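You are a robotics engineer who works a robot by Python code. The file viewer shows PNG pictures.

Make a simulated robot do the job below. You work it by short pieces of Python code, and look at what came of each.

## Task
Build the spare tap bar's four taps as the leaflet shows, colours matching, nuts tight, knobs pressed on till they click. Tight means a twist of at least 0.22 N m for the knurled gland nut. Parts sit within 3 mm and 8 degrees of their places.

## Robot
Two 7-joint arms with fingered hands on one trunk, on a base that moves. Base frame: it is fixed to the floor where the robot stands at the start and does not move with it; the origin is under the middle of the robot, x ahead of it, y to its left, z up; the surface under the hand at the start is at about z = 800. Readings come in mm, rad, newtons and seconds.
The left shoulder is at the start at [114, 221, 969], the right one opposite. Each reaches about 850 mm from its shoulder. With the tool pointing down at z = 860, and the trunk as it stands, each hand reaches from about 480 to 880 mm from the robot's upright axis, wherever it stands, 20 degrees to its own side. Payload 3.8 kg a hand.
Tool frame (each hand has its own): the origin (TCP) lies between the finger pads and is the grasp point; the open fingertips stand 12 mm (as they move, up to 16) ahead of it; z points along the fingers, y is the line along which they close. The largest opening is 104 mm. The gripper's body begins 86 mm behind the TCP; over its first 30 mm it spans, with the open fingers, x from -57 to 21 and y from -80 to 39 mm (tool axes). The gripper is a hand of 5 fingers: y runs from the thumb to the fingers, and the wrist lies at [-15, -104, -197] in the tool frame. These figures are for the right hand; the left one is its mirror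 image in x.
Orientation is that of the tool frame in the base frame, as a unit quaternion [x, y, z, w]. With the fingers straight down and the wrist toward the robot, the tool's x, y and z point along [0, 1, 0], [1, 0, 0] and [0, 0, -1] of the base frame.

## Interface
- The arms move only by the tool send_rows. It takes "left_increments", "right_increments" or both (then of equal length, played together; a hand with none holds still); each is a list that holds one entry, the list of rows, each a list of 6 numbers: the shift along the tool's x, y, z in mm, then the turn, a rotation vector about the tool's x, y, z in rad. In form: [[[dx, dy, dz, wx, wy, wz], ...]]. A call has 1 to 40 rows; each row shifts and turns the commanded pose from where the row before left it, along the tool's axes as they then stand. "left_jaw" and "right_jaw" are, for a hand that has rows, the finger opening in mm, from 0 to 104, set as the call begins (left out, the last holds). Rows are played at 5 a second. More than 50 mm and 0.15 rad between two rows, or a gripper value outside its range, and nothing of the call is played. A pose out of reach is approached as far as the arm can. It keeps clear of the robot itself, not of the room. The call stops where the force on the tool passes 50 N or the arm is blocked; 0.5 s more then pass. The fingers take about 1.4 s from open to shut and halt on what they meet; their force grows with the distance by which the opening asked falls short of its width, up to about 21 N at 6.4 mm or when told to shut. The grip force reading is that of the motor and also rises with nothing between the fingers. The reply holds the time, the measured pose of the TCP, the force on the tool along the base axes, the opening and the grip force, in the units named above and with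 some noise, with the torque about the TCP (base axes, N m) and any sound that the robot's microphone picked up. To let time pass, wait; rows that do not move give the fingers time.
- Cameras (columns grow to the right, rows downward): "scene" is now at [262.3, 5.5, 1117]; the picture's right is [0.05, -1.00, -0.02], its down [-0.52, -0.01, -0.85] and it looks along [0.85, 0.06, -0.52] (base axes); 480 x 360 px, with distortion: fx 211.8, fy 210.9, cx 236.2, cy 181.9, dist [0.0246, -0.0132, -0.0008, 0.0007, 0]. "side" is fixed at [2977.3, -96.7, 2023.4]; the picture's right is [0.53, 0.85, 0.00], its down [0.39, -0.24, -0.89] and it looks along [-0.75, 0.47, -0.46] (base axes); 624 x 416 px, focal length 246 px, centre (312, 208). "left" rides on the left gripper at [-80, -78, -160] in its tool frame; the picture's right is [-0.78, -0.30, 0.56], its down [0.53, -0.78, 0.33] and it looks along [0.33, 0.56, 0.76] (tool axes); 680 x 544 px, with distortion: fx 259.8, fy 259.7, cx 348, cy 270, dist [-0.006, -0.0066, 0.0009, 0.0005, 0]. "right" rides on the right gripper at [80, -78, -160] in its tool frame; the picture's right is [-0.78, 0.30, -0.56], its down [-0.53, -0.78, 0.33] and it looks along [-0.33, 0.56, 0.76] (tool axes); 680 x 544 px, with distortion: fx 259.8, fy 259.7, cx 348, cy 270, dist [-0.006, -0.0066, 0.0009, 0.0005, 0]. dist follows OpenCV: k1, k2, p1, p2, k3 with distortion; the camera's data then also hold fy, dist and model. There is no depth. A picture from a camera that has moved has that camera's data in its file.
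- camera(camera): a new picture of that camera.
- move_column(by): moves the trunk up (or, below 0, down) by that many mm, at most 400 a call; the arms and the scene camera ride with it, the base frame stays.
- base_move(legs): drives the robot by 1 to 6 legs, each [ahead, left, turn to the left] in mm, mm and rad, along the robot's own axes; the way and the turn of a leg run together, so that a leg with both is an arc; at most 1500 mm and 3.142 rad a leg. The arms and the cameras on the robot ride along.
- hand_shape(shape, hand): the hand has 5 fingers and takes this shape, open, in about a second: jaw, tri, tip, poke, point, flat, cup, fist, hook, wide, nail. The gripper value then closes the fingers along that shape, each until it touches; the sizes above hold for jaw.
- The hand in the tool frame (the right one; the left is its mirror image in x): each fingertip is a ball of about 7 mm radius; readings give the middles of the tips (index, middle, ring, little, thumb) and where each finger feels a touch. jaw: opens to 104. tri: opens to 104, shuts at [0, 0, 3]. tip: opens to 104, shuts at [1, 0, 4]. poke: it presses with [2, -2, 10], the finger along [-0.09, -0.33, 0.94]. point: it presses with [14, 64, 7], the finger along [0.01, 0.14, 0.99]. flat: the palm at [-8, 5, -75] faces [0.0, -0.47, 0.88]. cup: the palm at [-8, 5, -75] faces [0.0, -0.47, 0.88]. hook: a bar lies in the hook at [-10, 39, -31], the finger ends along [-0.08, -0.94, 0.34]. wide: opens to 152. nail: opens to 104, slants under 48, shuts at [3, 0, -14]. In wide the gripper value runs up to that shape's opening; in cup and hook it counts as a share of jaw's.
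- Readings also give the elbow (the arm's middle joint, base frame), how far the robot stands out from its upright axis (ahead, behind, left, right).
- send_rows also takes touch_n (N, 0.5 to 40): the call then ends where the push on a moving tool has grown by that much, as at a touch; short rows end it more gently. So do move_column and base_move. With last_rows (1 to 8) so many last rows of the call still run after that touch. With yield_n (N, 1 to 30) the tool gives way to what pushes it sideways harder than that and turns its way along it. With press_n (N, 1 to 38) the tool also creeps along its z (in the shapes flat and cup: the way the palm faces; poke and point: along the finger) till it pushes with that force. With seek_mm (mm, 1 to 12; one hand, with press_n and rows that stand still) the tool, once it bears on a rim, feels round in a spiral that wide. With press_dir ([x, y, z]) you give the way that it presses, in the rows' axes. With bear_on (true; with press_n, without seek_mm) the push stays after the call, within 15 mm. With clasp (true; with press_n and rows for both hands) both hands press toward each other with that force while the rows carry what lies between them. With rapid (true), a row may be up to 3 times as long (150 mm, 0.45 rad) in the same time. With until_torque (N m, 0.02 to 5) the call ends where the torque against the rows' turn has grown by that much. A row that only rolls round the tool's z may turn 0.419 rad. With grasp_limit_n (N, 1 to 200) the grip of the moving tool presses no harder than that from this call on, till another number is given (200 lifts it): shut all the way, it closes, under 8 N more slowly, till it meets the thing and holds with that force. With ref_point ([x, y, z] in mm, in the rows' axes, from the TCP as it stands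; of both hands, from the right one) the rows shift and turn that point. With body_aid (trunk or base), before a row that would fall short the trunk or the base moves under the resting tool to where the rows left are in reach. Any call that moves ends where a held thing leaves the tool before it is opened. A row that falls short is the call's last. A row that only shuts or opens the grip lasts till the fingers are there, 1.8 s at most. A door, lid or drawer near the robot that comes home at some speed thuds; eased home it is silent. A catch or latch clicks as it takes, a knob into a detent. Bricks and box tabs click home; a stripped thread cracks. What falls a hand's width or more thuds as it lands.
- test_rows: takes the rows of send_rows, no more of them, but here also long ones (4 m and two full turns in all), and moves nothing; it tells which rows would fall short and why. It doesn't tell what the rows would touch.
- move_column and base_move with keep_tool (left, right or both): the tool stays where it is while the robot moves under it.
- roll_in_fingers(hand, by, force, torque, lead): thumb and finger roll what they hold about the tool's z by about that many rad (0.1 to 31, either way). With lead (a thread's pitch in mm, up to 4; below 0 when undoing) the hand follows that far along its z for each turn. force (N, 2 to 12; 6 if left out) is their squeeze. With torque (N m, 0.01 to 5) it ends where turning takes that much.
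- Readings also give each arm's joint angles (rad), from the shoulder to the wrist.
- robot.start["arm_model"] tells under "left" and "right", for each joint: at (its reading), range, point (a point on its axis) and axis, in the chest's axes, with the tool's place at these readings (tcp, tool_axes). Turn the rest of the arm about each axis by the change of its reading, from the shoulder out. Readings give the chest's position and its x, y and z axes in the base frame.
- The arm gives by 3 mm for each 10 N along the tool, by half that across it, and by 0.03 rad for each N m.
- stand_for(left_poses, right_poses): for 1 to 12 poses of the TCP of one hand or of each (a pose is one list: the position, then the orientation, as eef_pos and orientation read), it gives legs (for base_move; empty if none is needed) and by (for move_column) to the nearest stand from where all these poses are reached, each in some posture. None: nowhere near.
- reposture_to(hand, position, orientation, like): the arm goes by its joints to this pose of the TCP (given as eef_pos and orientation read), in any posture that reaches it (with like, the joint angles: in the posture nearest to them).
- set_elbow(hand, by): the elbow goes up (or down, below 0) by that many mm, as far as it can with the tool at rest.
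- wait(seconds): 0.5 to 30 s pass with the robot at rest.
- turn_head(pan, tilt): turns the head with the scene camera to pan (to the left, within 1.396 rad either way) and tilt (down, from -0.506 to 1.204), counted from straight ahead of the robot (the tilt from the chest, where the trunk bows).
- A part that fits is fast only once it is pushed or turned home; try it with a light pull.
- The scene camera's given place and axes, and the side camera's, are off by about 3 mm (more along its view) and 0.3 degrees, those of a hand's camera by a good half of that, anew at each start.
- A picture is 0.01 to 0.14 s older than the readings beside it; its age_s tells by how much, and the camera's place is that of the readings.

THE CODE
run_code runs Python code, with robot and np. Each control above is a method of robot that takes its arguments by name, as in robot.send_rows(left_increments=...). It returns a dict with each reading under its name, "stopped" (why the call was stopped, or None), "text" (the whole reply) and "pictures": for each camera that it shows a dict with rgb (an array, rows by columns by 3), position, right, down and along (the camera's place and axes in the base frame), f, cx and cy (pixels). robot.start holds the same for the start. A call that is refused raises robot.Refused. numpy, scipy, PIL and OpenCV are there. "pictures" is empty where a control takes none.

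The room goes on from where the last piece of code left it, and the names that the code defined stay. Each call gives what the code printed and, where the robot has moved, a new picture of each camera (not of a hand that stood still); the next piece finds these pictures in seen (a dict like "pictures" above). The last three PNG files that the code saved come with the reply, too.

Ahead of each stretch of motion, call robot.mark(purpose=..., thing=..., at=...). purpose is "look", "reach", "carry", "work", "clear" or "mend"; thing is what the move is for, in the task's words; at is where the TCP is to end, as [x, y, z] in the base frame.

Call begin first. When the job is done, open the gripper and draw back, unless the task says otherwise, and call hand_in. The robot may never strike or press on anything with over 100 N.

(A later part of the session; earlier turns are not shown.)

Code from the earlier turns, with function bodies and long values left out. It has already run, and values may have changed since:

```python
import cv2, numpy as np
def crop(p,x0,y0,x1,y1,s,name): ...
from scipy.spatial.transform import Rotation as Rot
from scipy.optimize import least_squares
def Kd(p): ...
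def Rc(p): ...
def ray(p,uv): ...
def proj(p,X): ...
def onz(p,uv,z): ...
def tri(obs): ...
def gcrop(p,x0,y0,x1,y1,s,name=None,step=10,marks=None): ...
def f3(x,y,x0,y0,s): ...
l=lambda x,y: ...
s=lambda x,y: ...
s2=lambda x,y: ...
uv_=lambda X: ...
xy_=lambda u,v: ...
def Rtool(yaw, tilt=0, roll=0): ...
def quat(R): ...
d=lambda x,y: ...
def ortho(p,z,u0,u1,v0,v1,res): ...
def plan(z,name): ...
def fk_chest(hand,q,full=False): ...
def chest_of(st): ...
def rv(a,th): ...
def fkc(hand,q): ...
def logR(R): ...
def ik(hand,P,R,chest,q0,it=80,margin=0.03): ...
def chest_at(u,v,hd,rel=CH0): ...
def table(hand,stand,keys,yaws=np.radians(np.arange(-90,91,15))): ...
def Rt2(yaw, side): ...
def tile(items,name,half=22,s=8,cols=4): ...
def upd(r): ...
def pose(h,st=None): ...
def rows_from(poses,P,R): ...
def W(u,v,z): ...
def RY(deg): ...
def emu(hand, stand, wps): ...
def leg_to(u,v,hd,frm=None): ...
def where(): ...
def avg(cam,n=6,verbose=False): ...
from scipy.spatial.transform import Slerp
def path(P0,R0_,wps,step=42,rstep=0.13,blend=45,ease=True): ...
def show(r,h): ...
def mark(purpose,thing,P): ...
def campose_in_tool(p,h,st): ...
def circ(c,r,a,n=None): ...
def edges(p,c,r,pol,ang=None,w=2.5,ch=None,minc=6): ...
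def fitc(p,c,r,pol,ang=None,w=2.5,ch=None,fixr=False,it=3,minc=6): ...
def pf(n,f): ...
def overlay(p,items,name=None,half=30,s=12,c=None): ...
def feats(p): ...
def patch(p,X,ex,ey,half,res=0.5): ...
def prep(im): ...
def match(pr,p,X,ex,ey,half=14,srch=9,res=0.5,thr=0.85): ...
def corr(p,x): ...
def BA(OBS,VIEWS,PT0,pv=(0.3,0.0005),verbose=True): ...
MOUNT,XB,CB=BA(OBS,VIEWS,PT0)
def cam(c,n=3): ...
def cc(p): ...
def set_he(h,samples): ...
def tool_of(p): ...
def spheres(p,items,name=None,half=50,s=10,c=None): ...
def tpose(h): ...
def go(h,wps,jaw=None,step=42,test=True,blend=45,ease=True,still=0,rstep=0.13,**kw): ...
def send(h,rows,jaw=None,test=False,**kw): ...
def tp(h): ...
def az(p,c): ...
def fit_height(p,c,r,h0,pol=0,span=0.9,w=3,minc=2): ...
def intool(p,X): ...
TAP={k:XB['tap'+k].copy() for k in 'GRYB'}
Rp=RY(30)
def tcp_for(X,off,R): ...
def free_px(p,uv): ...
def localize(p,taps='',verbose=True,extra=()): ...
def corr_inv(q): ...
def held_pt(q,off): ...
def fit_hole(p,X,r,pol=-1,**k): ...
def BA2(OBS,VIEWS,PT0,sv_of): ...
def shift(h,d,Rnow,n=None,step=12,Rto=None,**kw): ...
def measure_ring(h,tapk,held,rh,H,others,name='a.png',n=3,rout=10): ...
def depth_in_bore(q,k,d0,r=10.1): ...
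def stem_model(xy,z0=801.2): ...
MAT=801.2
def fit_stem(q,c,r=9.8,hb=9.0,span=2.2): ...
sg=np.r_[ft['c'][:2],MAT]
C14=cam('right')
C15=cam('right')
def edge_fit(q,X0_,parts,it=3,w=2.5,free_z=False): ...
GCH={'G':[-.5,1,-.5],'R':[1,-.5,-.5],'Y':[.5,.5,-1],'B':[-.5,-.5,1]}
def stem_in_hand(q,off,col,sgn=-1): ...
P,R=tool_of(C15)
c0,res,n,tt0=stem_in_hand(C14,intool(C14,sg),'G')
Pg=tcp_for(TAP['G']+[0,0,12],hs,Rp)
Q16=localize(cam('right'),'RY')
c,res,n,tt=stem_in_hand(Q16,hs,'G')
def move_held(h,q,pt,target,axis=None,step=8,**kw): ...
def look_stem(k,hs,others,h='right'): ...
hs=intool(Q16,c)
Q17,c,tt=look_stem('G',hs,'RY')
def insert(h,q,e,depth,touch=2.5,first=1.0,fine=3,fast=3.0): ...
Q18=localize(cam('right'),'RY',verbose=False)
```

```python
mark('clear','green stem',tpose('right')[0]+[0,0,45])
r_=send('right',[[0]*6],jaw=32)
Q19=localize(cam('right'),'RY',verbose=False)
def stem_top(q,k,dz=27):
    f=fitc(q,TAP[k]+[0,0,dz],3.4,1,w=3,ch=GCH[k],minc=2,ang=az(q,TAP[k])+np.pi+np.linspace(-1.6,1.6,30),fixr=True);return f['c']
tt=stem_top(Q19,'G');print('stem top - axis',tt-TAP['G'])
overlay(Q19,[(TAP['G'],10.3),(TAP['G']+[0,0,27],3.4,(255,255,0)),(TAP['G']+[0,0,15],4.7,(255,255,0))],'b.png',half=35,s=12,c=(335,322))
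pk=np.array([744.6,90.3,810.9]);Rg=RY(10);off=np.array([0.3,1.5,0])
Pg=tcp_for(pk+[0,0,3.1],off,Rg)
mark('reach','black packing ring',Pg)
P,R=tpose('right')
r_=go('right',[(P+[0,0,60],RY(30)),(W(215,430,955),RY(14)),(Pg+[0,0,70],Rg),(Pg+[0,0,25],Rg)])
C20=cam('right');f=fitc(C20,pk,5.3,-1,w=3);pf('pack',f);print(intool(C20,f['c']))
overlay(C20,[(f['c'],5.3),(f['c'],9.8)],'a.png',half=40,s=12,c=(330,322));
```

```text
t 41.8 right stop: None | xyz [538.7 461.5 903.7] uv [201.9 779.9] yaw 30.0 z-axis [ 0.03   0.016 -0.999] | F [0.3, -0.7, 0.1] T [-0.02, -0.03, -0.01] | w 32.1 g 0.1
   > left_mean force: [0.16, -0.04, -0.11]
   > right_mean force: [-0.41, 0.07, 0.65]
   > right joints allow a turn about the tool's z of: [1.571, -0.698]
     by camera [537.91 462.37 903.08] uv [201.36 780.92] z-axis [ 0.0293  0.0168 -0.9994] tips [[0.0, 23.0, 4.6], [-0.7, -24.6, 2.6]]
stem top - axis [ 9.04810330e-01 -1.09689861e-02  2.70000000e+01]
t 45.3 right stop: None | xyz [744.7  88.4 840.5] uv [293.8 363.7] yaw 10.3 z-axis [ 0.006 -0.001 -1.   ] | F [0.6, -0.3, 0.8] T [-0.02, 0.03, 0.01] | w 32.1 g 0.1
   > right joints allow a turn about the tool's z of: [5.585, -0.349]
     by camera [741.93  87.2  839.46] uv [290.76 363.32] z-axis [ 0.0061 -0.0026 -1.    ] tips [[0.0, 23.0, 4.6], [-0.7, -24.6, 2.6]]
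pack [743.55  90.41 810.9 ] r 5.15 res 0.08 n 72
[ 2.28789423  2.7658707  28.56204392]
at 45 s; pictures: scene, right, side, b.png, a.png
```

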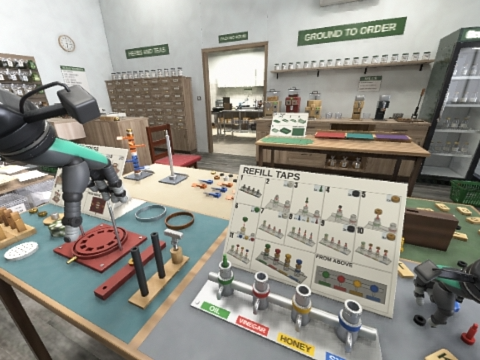

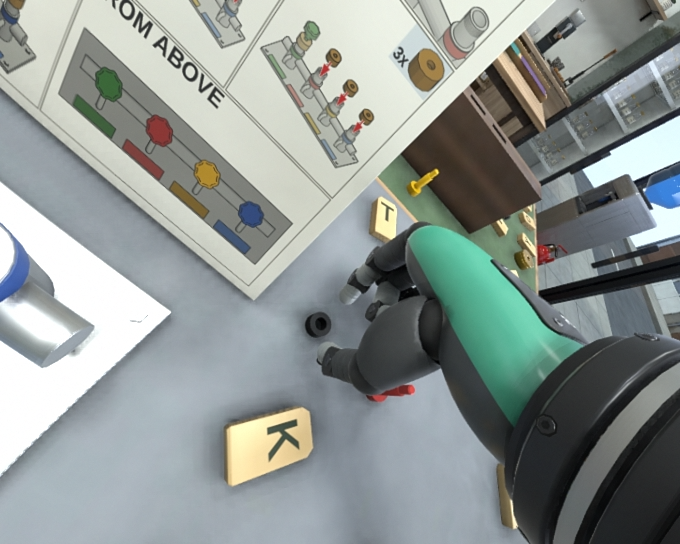

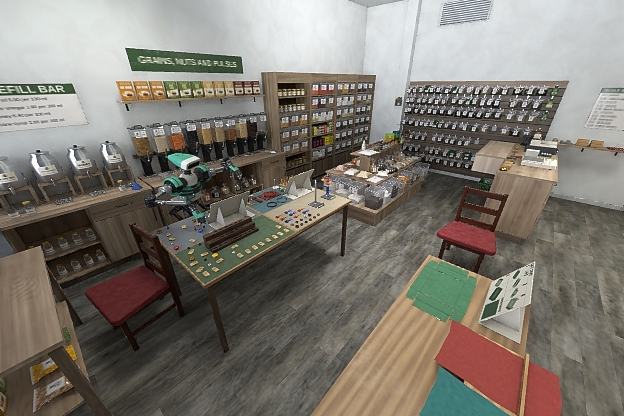

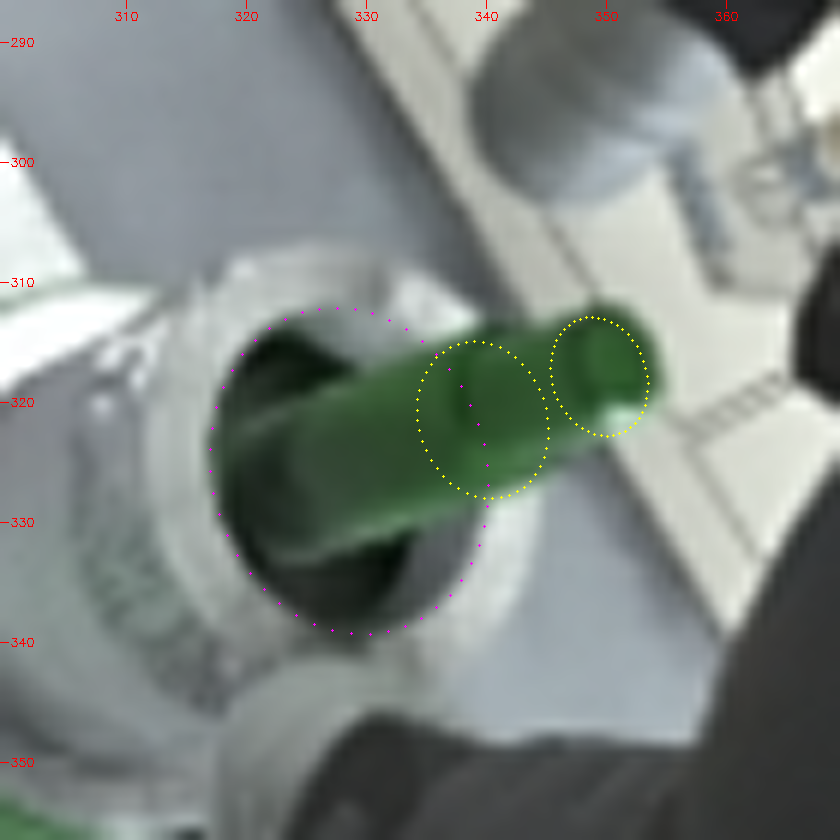

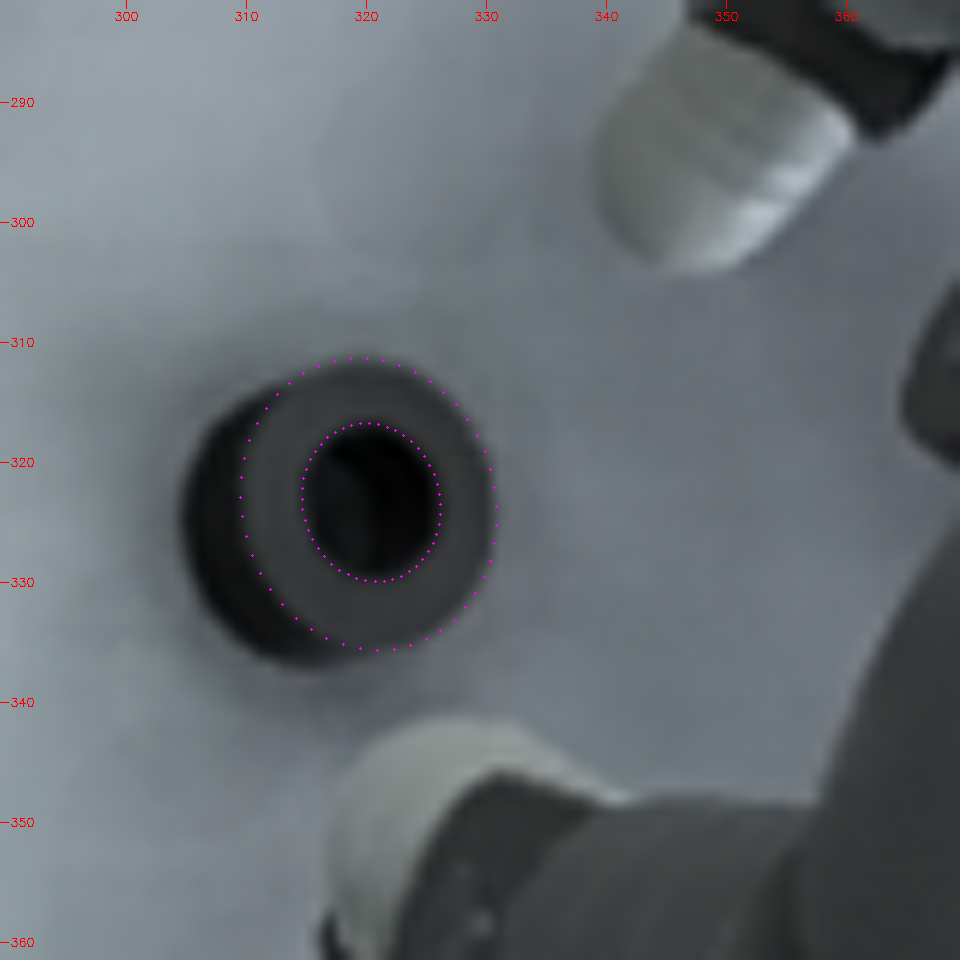

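```python
MAT=800.8
Q20=localize(C20,'')
f=fitc(Q20,np.r_[pk[:2],MAT+9.5],5.2,-1,w=3);pf('pack',f)
fo=fitc(Q20,f['c'],9.8,-1,ang=az(Q20,f['c'])+np.pi+np.linspace(-1.5,1.5,40));pf('outer',fo);print(fit_height(Q20,f['c'],fo['r'],9.5,-1))
P,R=tool_of(Q20);tgt=tcp_for(np.r_[f['c'][:2],MAT+12.7],[0.5,1.5,0],R)
r_=shift('right',tgt-P,R,step=9)
Q21=localize(cam('right'),'');f=fitc(Q21,f['c'],5.2,-1,w=3);pf('pack',f);print(intool(Q21,f['c']),tool_of(Q21)[0])
overlay(Q21,[(f['c'],5.3),(f['c'],9.8)],'a.png',half=40,s=12,c=(330,322));
```

```text
located with 17 points, med px 0.22 tool shift [ 1.18  0.72 -0.27] z-axis [ 0.0047 -0.0043 -1.    ]
pack [744.86  91.02 810.3 ] r 5.16 res 0.08 n 72
outer [744.87  91.04 810.3 ] r 9.73 res 0.08 n 40
(np.float64(9.16823631538283), 25)
t 46.2 right stop: None | xyz [743.6  90.4 813.5] uv [293.3 365.9] yaw 10.3 z-axis [ 0.006 -0.001 -1.   ] | F [0.4, -0.1, -0.4] T [0.0, -0.02, -0.01] | w 32.1 g 0.0
   > right joints allow a turn about the tool's z of: [5.585, -0.349]
     by camera [743.65  88.42 813.66] uv [292.75 364.  ] z-axis [ 0.0066 -0.0039 -1.    ] tips [[0.0, 23.0, 4.6], [-0.7, -24.6, 2.6]]
  located with 11 points, med px 0.30 tool shift [-0.73  2.44 -0.67] z-axis [ 0.0027 -0.0045 -1.    ]
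pack [744.9   90.98 810.3 ] r 5.15 res 0.08 n 72
[-0.76925952  1.81722676  2.68956559] [742.92688136  90.8596285  812.98481244]
at 46 s; pictures: scene, right, side, a.png
```

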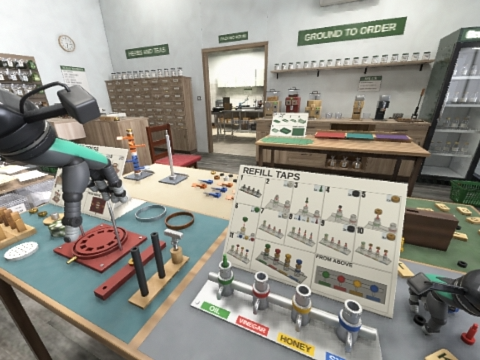

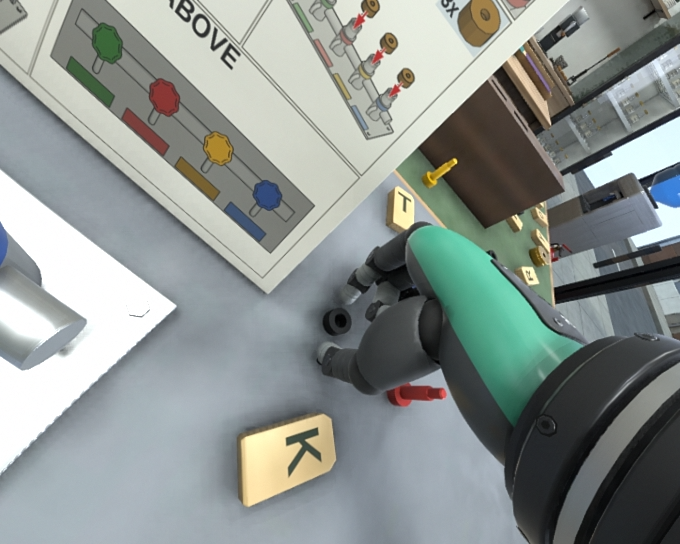

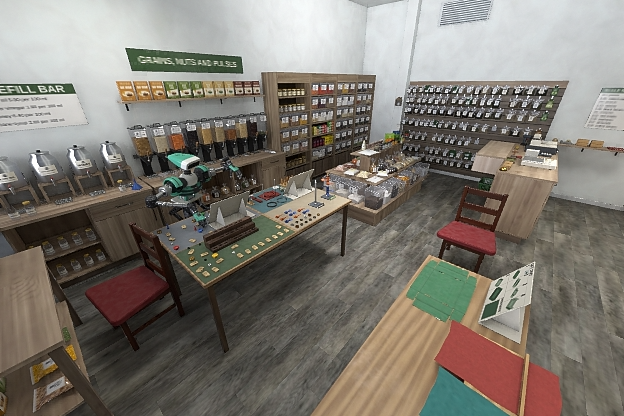

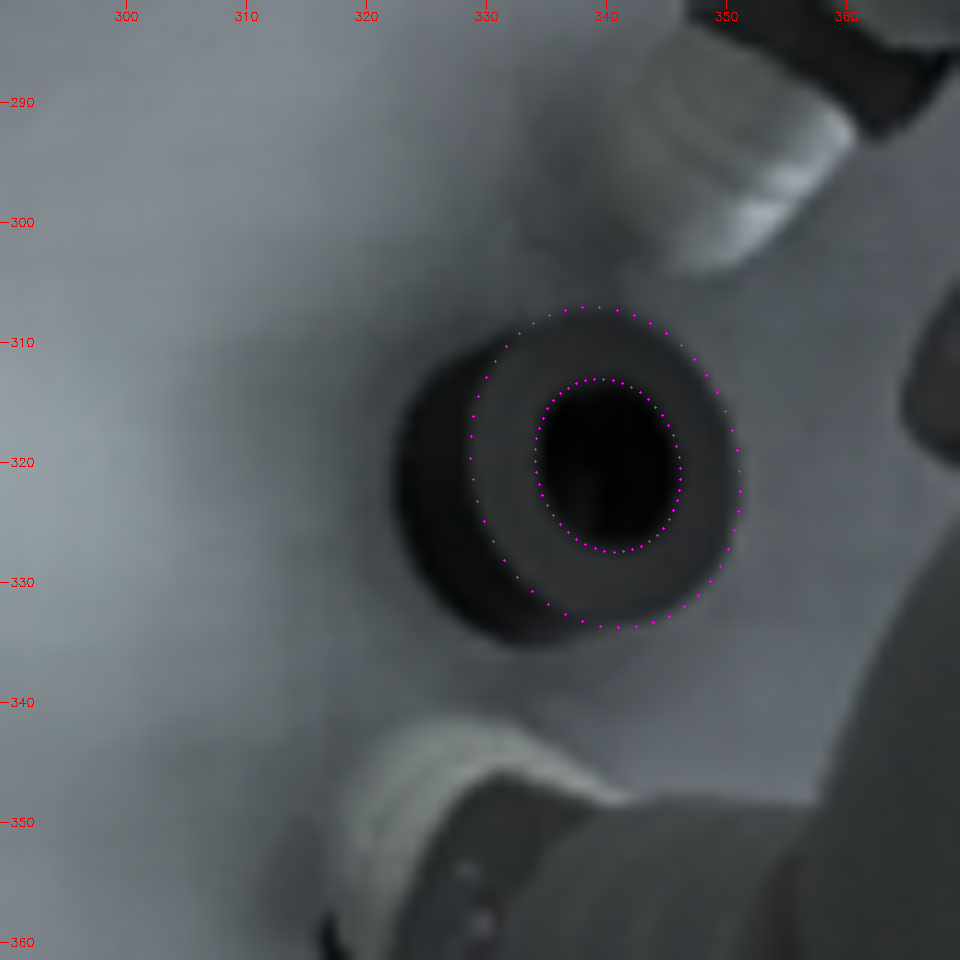

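```python
r_=send('right',[[0]*6],jaw=0,grasp_limit_n=6)
assert 14<r_['right_grip_width']<21
Q22=localize(cam('right'),'',verbose=False);f=fitc(Q22,f['c'],5.2,-1,w=3);pf('pack',f);held=intool(Q22,f['c']);print(held)
HP=9.4
Pg=tcp_for(TAP['G']+[0,0,HP+34],held,Rp)
mark('carry','black packing ring',Pg-[0,0,35])
P,R=tpose('right')
r_=go('right',[(P+[0,0,90],RY(10)),(W(215,440,955),RY(16)),(Pg+[0,0,22],Rp),(Pg,Rp)])
Q23,e,R,ho=measure_ring('right','G',held,5.15,HP,'RY',rout=9.75)
```

```text
t 47.7 right stop: None | xyz [743.7  90.2 813.8] uv [293.3 365.7] yaw 10.3 z-axis [ 0.006 -0.001 -1.   ] | F [-0.1, -0.1, 0.3] T [0.01, 0.01, 0.02] | w 16.9 g 6.1
   > left_mean force: [-0.06, 0.13, 0.15]
   > right_mean force: [0.1, 0.21, -0.07]
   > right_touch: [[-1.1, 10.3, 4.0], -, -, -, [-0.5, -9.3, 3.1]]
   > right joints allow a turn about the tool's z of: [5.585, -0.349]
     by camera [743.81  88.22 814.02] uv [292.85 363.77] z-axis [ 0.0072 -0.0039 -1.    ] tips [[-0.1, 15.8, 2.6], [-0.6, -14.9, 2.6]]
pack [745.07  89.3  810.3 ] r 5.11 res 0.08 n 64
[-2.04766263  1.20739791  2.95203013]
t 51.2 right stop: None | xyz [537.5 464.8 935.8] uv [201.7 783.4] yaw 29.6 z-axis [-0.002  0.001 -1.   ] | F [-0.3, -0.2, 0.5] T [0.01, -0.02, -0.01] | w 16.8 g 5.8
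   > right_touch: [[-0.9, 9.7, 3.6], -, -, -, [-2.7, -8.5, 3.0]]
   > right joints allow a turn about the tool's z of: [1.396, -0.698]
     by camera [536.09 465.01 935.15] uv [200.37 783.97] z-axis [-2.4e-03  4.0e-04 -1.0e+00] tips [[-0.1, 15.8, 2.6], [-0.6, -14.9, 2.6]]
  mouth R [561.15 376.2  887.8 ] r 10.25 res 0.07 n 72
  mouth Y [586.66 289.4  887.8 ] r 10.18 res 0.07 n 72
  located with 28 points, med px 0.15 tool shift [0.05 0.99 0.14] z-axis [-0.0038 -0.0013 -1.    ]
  held hole r 5.15 res 0.07 in tool [-2.57  1.56  2.95] | underside - mouth [ 3.19  2.8  35.13] uv [3.85 1.78]
at 51 s; pictures: scene, right, side, a.png
```

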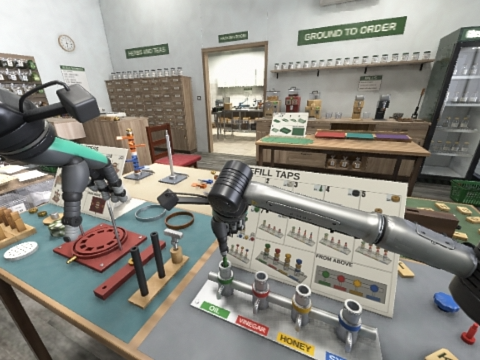

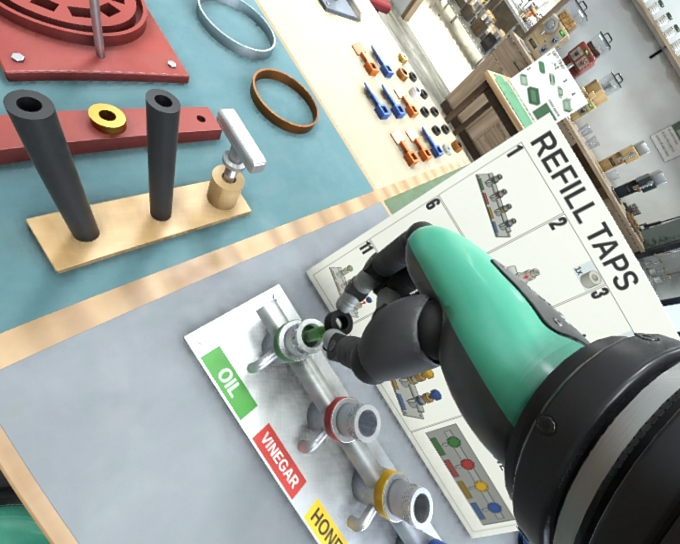

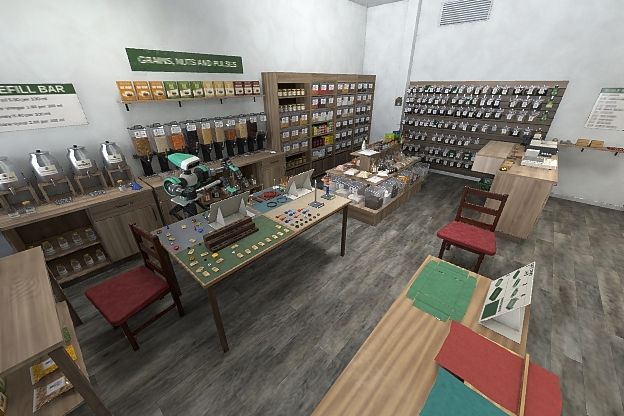

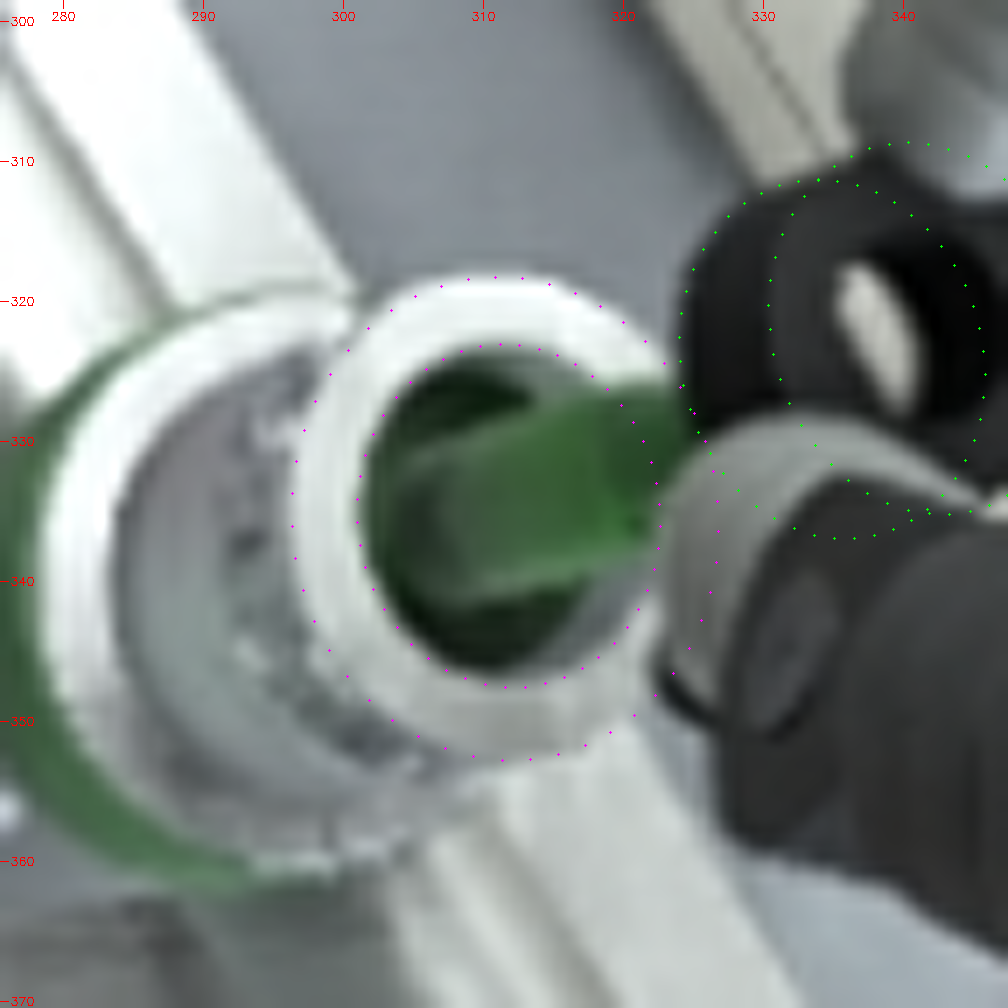

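```python
def insert(h,q,e,depth,touch=2.5,first=1.0,fine=3,fast=3.0,pause=True):
    """e: underside minus the level where it enters. First row centres, then down by depth below that level."""
    P,R=tool_of(q);d0=np.array([-e[0],-e[1],-max(0,e[2]-first)]);n=max(1,int(np.ceil(np.linalg.norm(d0)/5)))
    rows=[list(R.T@d0/n)+[0,0,0]]*n
    left=min(e[2],first)+depth
    if pause:rows.append([0]*6)
    for i in range(fine):
        s_=min(1.0,left);left-=s_
        if s_>0:rows.append(list(R.T@[0,0,-s_])+[0,0,0])
    if left>1e-6:
        n=int(np.ceil(left/fast));rows+=[list(R.T@[0,0,-left/n])+[0,0,0]]*n
    return send(h,rows,touch_n=touch)
r_=insert('right',Q23,e-[0.3,0,27.5],9.5,first=3,fine=0,touch=2,pause=False)
held=ho
Q24,e,R,ho=measure_ring('right','G',held,5.15,HP,'RY',rout=9.75,name=None)
overlay(Q24,[(TAP['G'],10.3),(TAP['G']+e+[0,0,HP],9.75,(0,255,0)),(TAP['G']+e,9.75,(0,255,0)),(TAP['G']+[0,0,27.5],3.4,(255,255,0))],'a.png',half=36,s=14,c=(332,322));
```

```text
t 53.1 right stop: None | xyz [533.5 464.7 918.1] uv [197.8 784.4] yaw 29.6 z-axis [-0.001  0.003 -1.   ] | F [0.1, 0.4, -0.6] T [0.03, 0.02, -0.01] | w 17.2 g 6.7
   > right_touch: [[-0.4, 9.8, 3.1], -, -, -, [-0.8, -8.6, 2.4]]
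   > right joints allow a turn about the tool's z of: [1.396, -0.698]
     by camera [533.59 464.66 918.99] uv [197.87 784.34] z-axis [-0.0012  0.0025 -1.    ] tips [[-0.1, 15.8, 2.6], [0.3, -14.1, 3.0]]
  mouth R [561.18 376.17 887.8 ] r 10.24 res 0.08 n 72
  mouth Y [586.75 289.34 887.8 ] r 10.19 res 0.11 n 72
  located with 26 points, med px 0.19 tool shift [-0.5   0.03 -1.08] z-axis [-0.0038  0.0012 -1.    ]
  held hole r 4.85 res 0.14 in tool [-1.65  1.77  2.95] | underside - mouth [-0.36  2.3  17.75] uv [0.3  2.31]
at 53 s; pictures: scene, right, side, a.png
```

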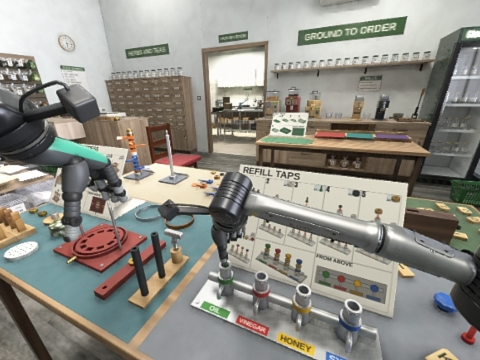

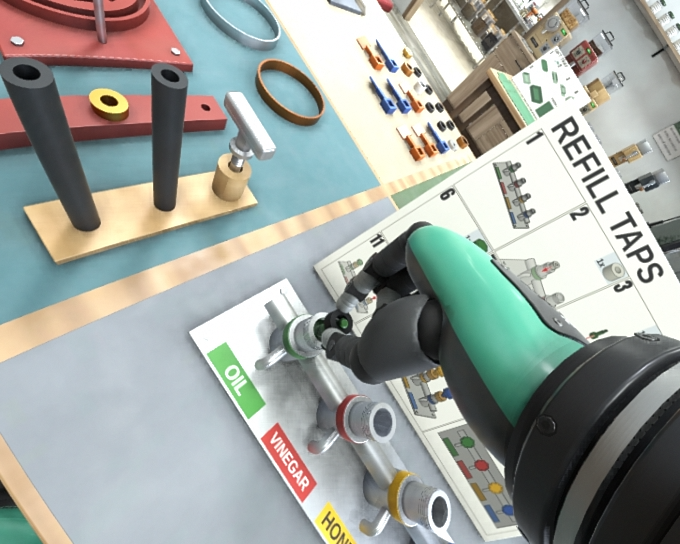

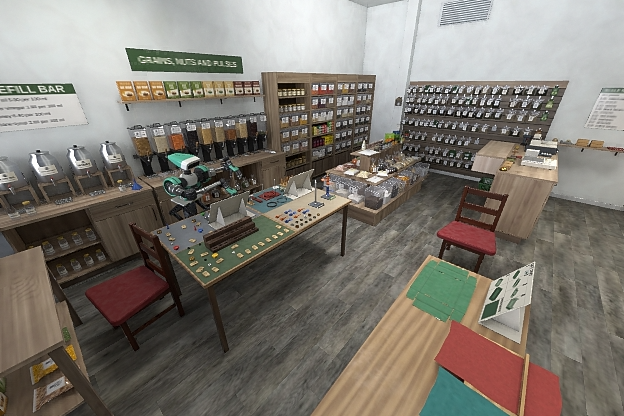

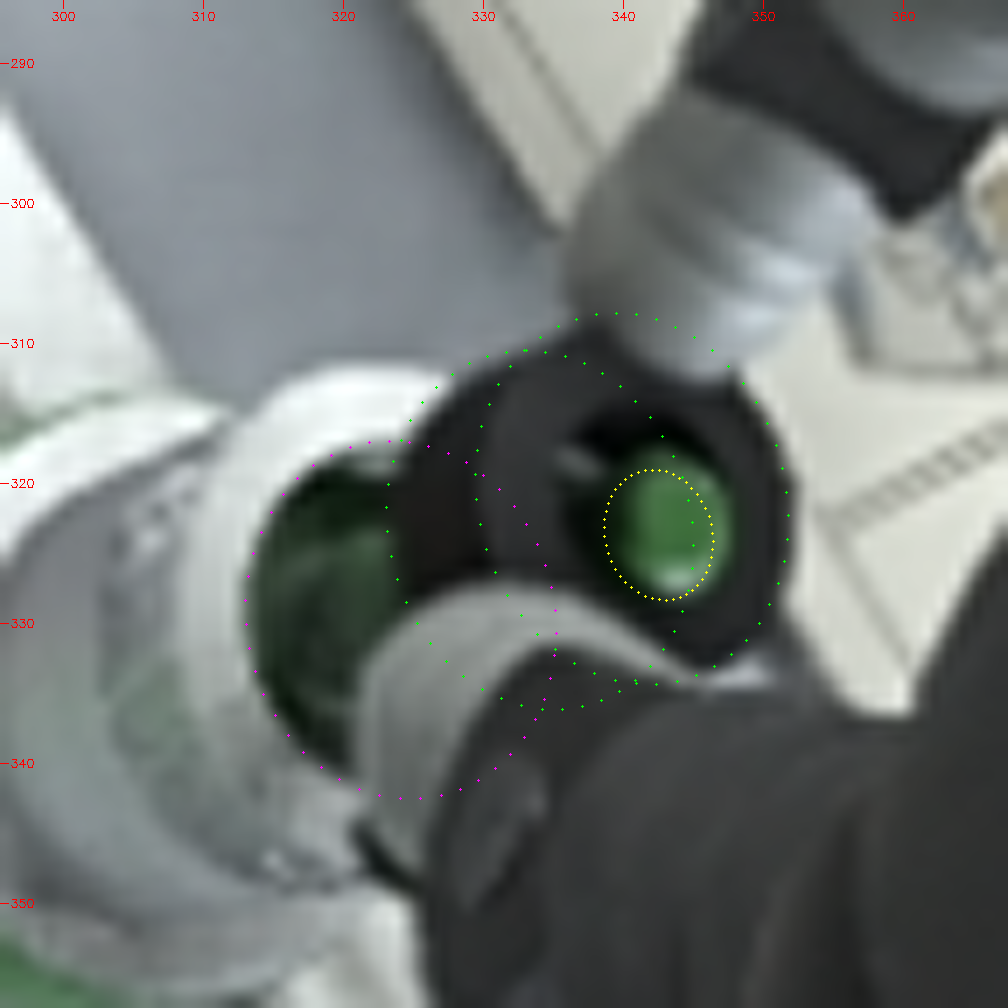

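```python
def pack_in_hand(q,held,sgn=-1):
    t=held_pt(q,held)
    c,res,n=edge_fit(q,t,[(0,9.75,0,sgn*np.r_[np.linspace(-0.3,1.5,20),np.linspace(2.9,4.2,16)],None),(-HP,9.75,-1,sgn*np.linspace(-0.1,1.2,16),None)],w=2)
    return c,res,n
def look_pack(k,held,others,h='right',q=None):
    q=q or localize(cam(h),others,verbose=False);c,res,n=pack_in_hand(q,held,-1 if h=='right' else 1);e=c-[0,0,HP]-TAP[k];ho=intool(q,c)
    print('  in tool',np.round(ho,2),'res %.2f'%res,n,'| underside - mouth',np.round(e,2))
    overlay(q,[(TAP[k],10.3),(TAP[k],14.5),(c,9.75,(0,255,0)),(c-[0,0,HP],9.75,(0,255,0)),(TAP[k]+[0,0,27.5],3.4,(255,255,0))],'a.png',half=36,s=14,c=proj(q,c)-[8,0])
    return q,e,ho
_,e23,h23=look_pack('G',held,'',q=Q23)
_,e,ho=look_pack('G',held,'',q=Q24)
r_=insert('right',Q24,e-[0.2,0,15.5],13.0,first=1.5,fine=2,touch=2.5,pause=True)
Q25,e,ho=look_pack('G',held,'RY')
```

```text
in tool [-2.42  1.51  2.95] res 0.08 48 | underside - mouth [ 3.08  2.88 35.13]
  in tool [-2.12  1.59  2.95] res 0.14 46 | underside - mouth [-0.12  1.84 17.75]
t 55.4 right stop: None | xyz [532.6 461.7 903.3] uv [196.1 781.8] yaw 29.6 z-axis [-0.001  0.003 -1.   ] | F [0.1, 0.3, 0.0] T [-0.01, -0.02, 0.0] | w 18.2 g 6.2
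   > right_touch: [[-2.0, 9.8, 2.9], -, -, -, [-1.2, -9.4, 1.5]]
   > right joints allow a turn about the tool's z of: [1.571, -0.698]
     by camera [533.45 461.21 903.45] uv [196.75 781.07] z-axis [-0.0015  0.0032 -1.    ] tips [[0.0, 15.5, 4.7], [0.2, -13.5, 2.4]]
  in tool [-2.71  2.21  2.95] res 0.20 37 | underside - mouth [ 0.85 -0.5   2.08]
at 55 s; pictures: scene, right, side, a.png
```

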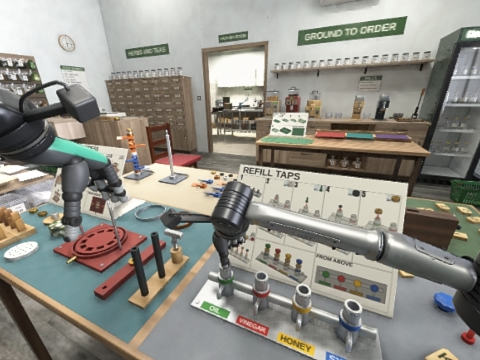

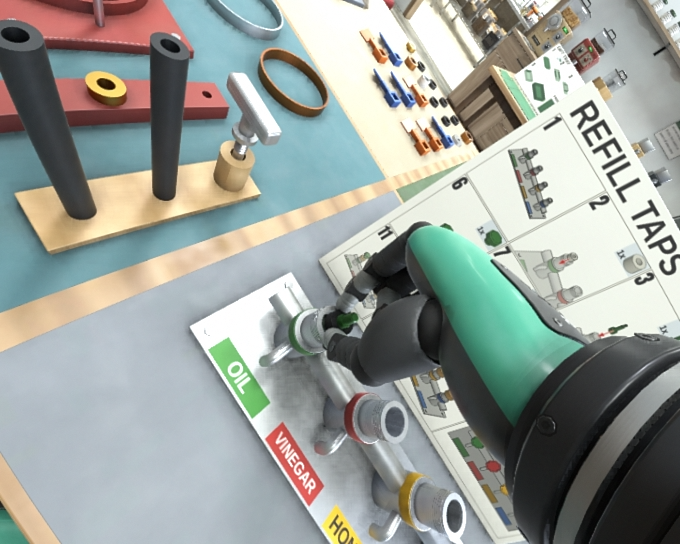

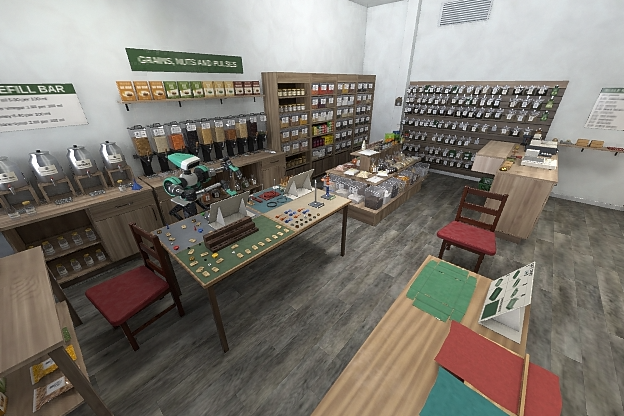

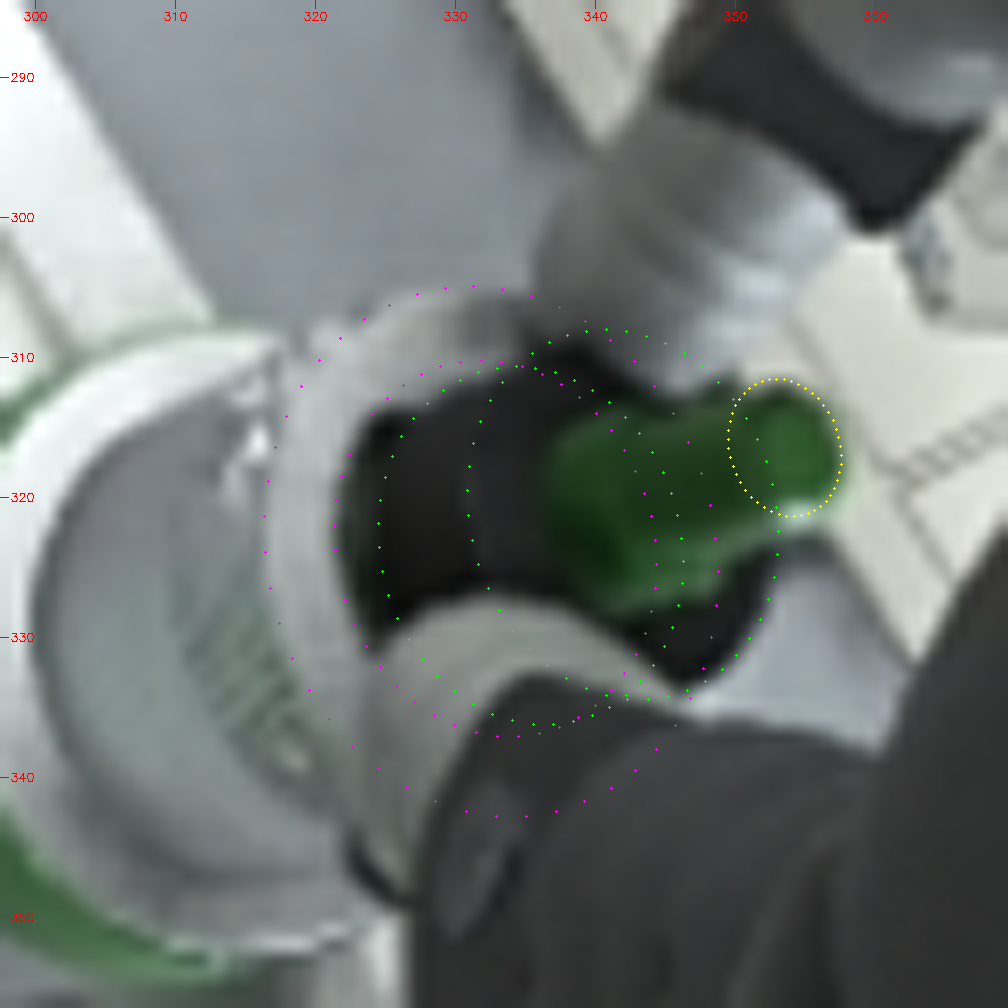

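```python
r_=insert('right',Q25,e*[0.6,0.6,1],2.5,first=1.2,fine=4,touch=2.5,pause=False)
Q26,e,ho=look_pack('G',held,'RY')
```

```text
t 56.7 right stop: None | xyz [533.9 461.5 899.6] uv [197.3 781.2] yaw 29.6 z-axis [-0.003  0.003 -1.   ] | F [-0.2, 0.3, 1.4] T [-0.01, -0.03, -0.02] | w 18.2 g 5.9
   > right_touch: [[-0.9, 12.5, 5.3], -, -, -, [-2.3, -7.9, 2.1]]
   > right joints allow a turn about the tool's z of: [1.571, -0.698]
     by camera [533.59 462.53 899.32] uv [197.27 782.29] z-axis [-0.0018  0.0027 -1.    ] tips [[0.0, 15.5, 4.7], [0.2, -13.5, 2.4]]
  in tool [-3.    2.2   2.95] res 0.16 42 | underside - mouth [ 0.37 -0.33 -1.6 ]
at 57 s; pictures: scene, right, side, a.png
```

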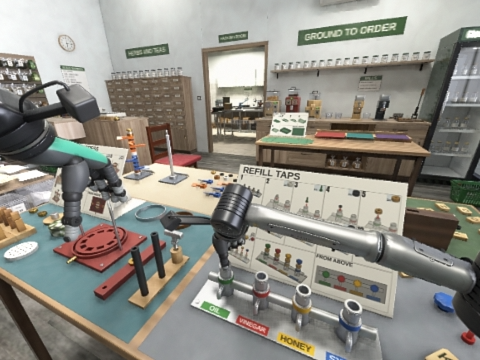

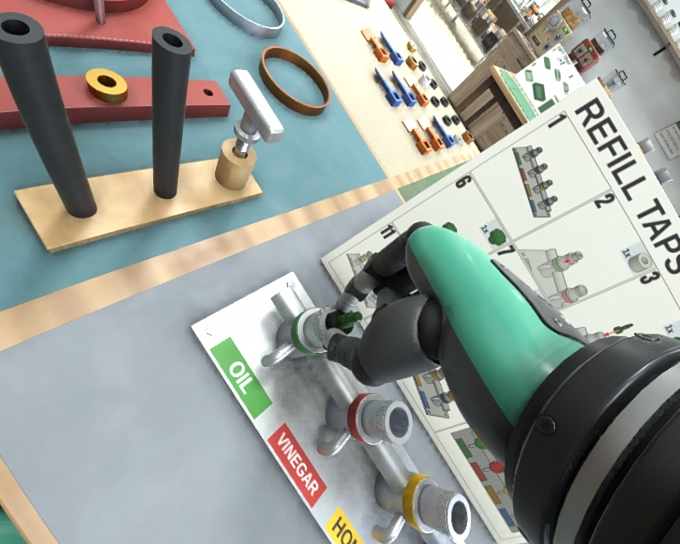

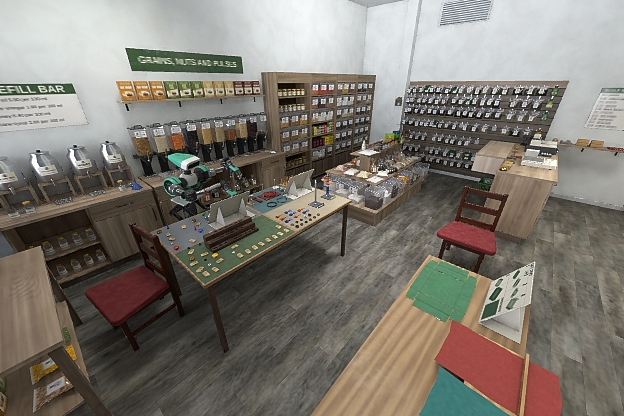

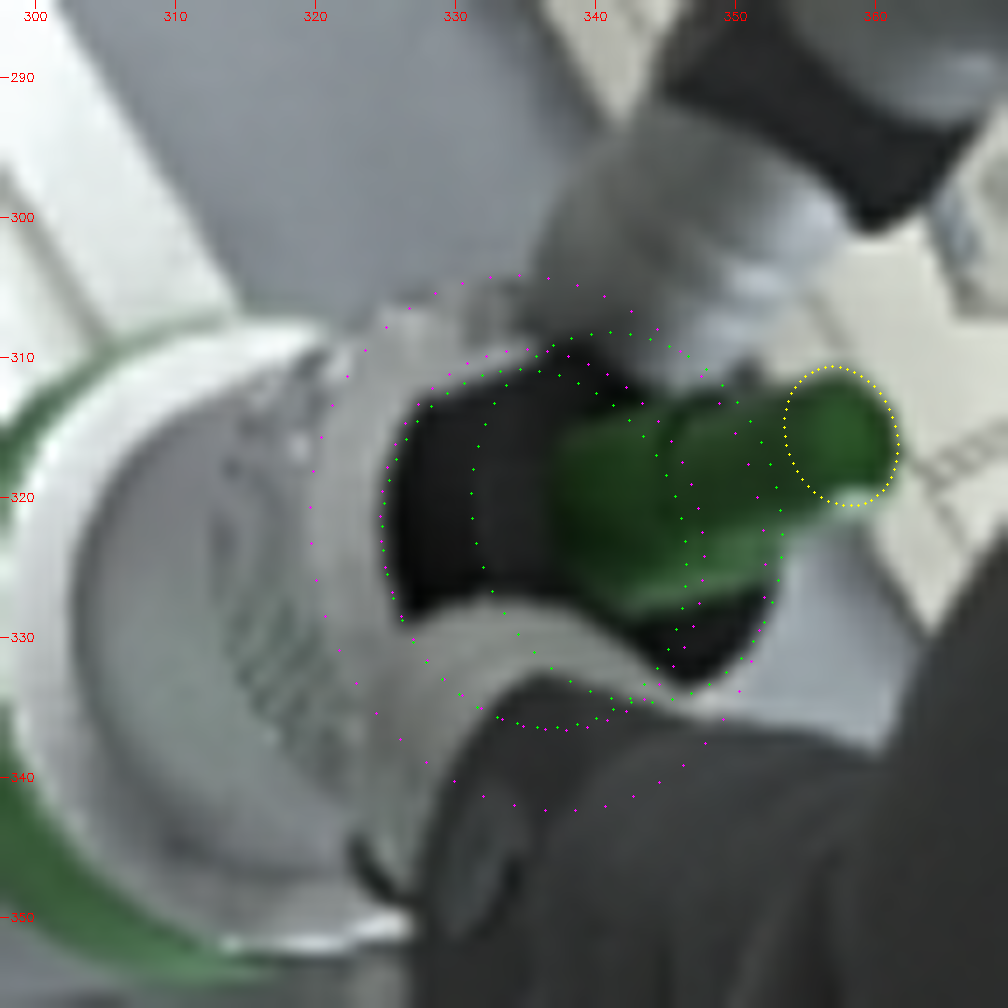

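```python
mark('clear','black packing ring',tpose('right')[0])
r_=send('right',[[0]*6],jaw=54)
Q27=localize(cam('right'),'RY',verbose=False)
overlay(Q27,[(TAP['G'],10.3),(TAP['G'],14.5),(TAP['G']+[0,0,27.5],3.4,(255,255,0))],'a.png',half=36,s=14)
NUT={'A':XB['nutA'].copy(),'B':XB['nutB'].copy()}
for v in ('L0','R0'):
    fo=fitc(CB[v],NUT['B'],20,0,w=3,ang=az(CB[v],NUT['B'])+np.pi+np.linspace(-1.5,1.5,40));pf(v,fo)
P,R=tpose('right')
for k in 'AB':
    for y in (0,15,30,45,60):
        wps=[(P+[0,0,60],RY(30)),(NUT[k]+[0,0,130],RY(y)),(NUT[k]+[0,0,-2],RY(y)),(NUT[k]+[0,0,130],RY(y)),(P+[0,0,50],RY(30))]
        print(k,y,robot.test_rows(right_increments=[rows_from(wps,P,R)])['text'].split('\n')[0][:260])
```

```text
t 58.2 right stop: None | xyz [534.  463.2 898.9] uv [197.8 782.8] yaw 29.6 z-axis [-0.003  0.003 -1.   ] | F [0.0, 0.6, 0.7] T [-0.01, 0.01, -0.03] | w 53.2 g 0.1
   > left_mean force: [-0.03, -0.02, 0.0]
   > right_mean force: [0.27, 0.47, 0.45]
   > right joints allow a turn about the tool's z of: [1.571, -0.698]
     by camera [533.59 462.64 898.75] uv [197.3 782.4] z-axis [-0.0024  0.0015 -1.    ] tips [[0.0, 33.7, 4.4], [-0.4, -35.8, 2.5]]
L0 [582.26  28.87 818.49] r 18.25 res 0.20 n 40
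R0 [581.11  28.67 818.49] r 18.77 res 0.15 n 40
A 0 every row is in reach
A 15 right hand would fall short: row 2, 3, 4 (row 2: joint 4 at its end (1 is at the shoulder); short by 12.0 mm and 0.017 rad; another posture of the arm reaches the last pose; with body_aid the robot looks for a place from which the rows are in reach)
A 30 right hand would fall short: row 2, 3, 4 (row 2: joint 4 at its end (1 is at the shoulder); short by 19.0 mm and 0.0 rad; another posture of the arm reaches the last pose; with body_aid the robot looks for a place from which the rows are in reach)
A 45 right hand would fall short: row 2, 3, 4 (row 2: joint 4 at its end (1 is at the shoulder); short by 16.0 mm and 0.017 rad; another posture of the arm reaches the last pose; with body_aid the robot looks for a place from which the rows are in reach)
A 60 right hand would fall short: row 3, 4 (row 3: joint 4 at its end (1 is at the shoulder); short by 122.0 mm and 0.0 rad; another posture of the arm reaches the last pose; with body_aid the robot looks for a place from which the rows are in reach)
B 0 right hand would fall short: row 2, 3, 4, 5 (row 2: joint 4 at its end (1 is at the shoulder); short by 110.0 mm and 0.14 rad; another posture of the arm reaches the last pose; with body_aid the robot looks for a place from which the rows are in reach)
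B 15 right hand would fall short: row 2, 3, 4, 5 (row 2: joint 4 at its end (1 is at the shoulder); short by 108.0 mm and 0.052 rad; another posture of the arm reaches the last pose; with body_aid the robot looks for a place from which the rows are in reach)
B 30 right hand would fall short: row 2, 3, 4, 5 (row 2: joint 4 at its end (1 is at the shoulder); short by 93.0 mm and 0.0 rad; another posture of the arm reaches the last pose; with body_aid the robot looks for a place from which the rows are in reach)
B 45 right hand would fall short: row 2, 3, 4 (row 2: joint 4, 7 at its end (1 is at the shoulder); short by 10.0 mm and 0.0 rad; another posture of the arm reaches the last pose; with body_aid the robot looks for a place from which the rows are in reach)
B 60 right hand would fall short: row 2, 3, 4, 5 (row 2: joint 7 at its end (1 is at the shoulder); short by 72.0 mm and 0.087 rad; another posture of the arm reaches the last pose; with body_aid the robot looks for a place from which the rows are in reach)
at 58 s; pictures: scene, right, side, a.png
```

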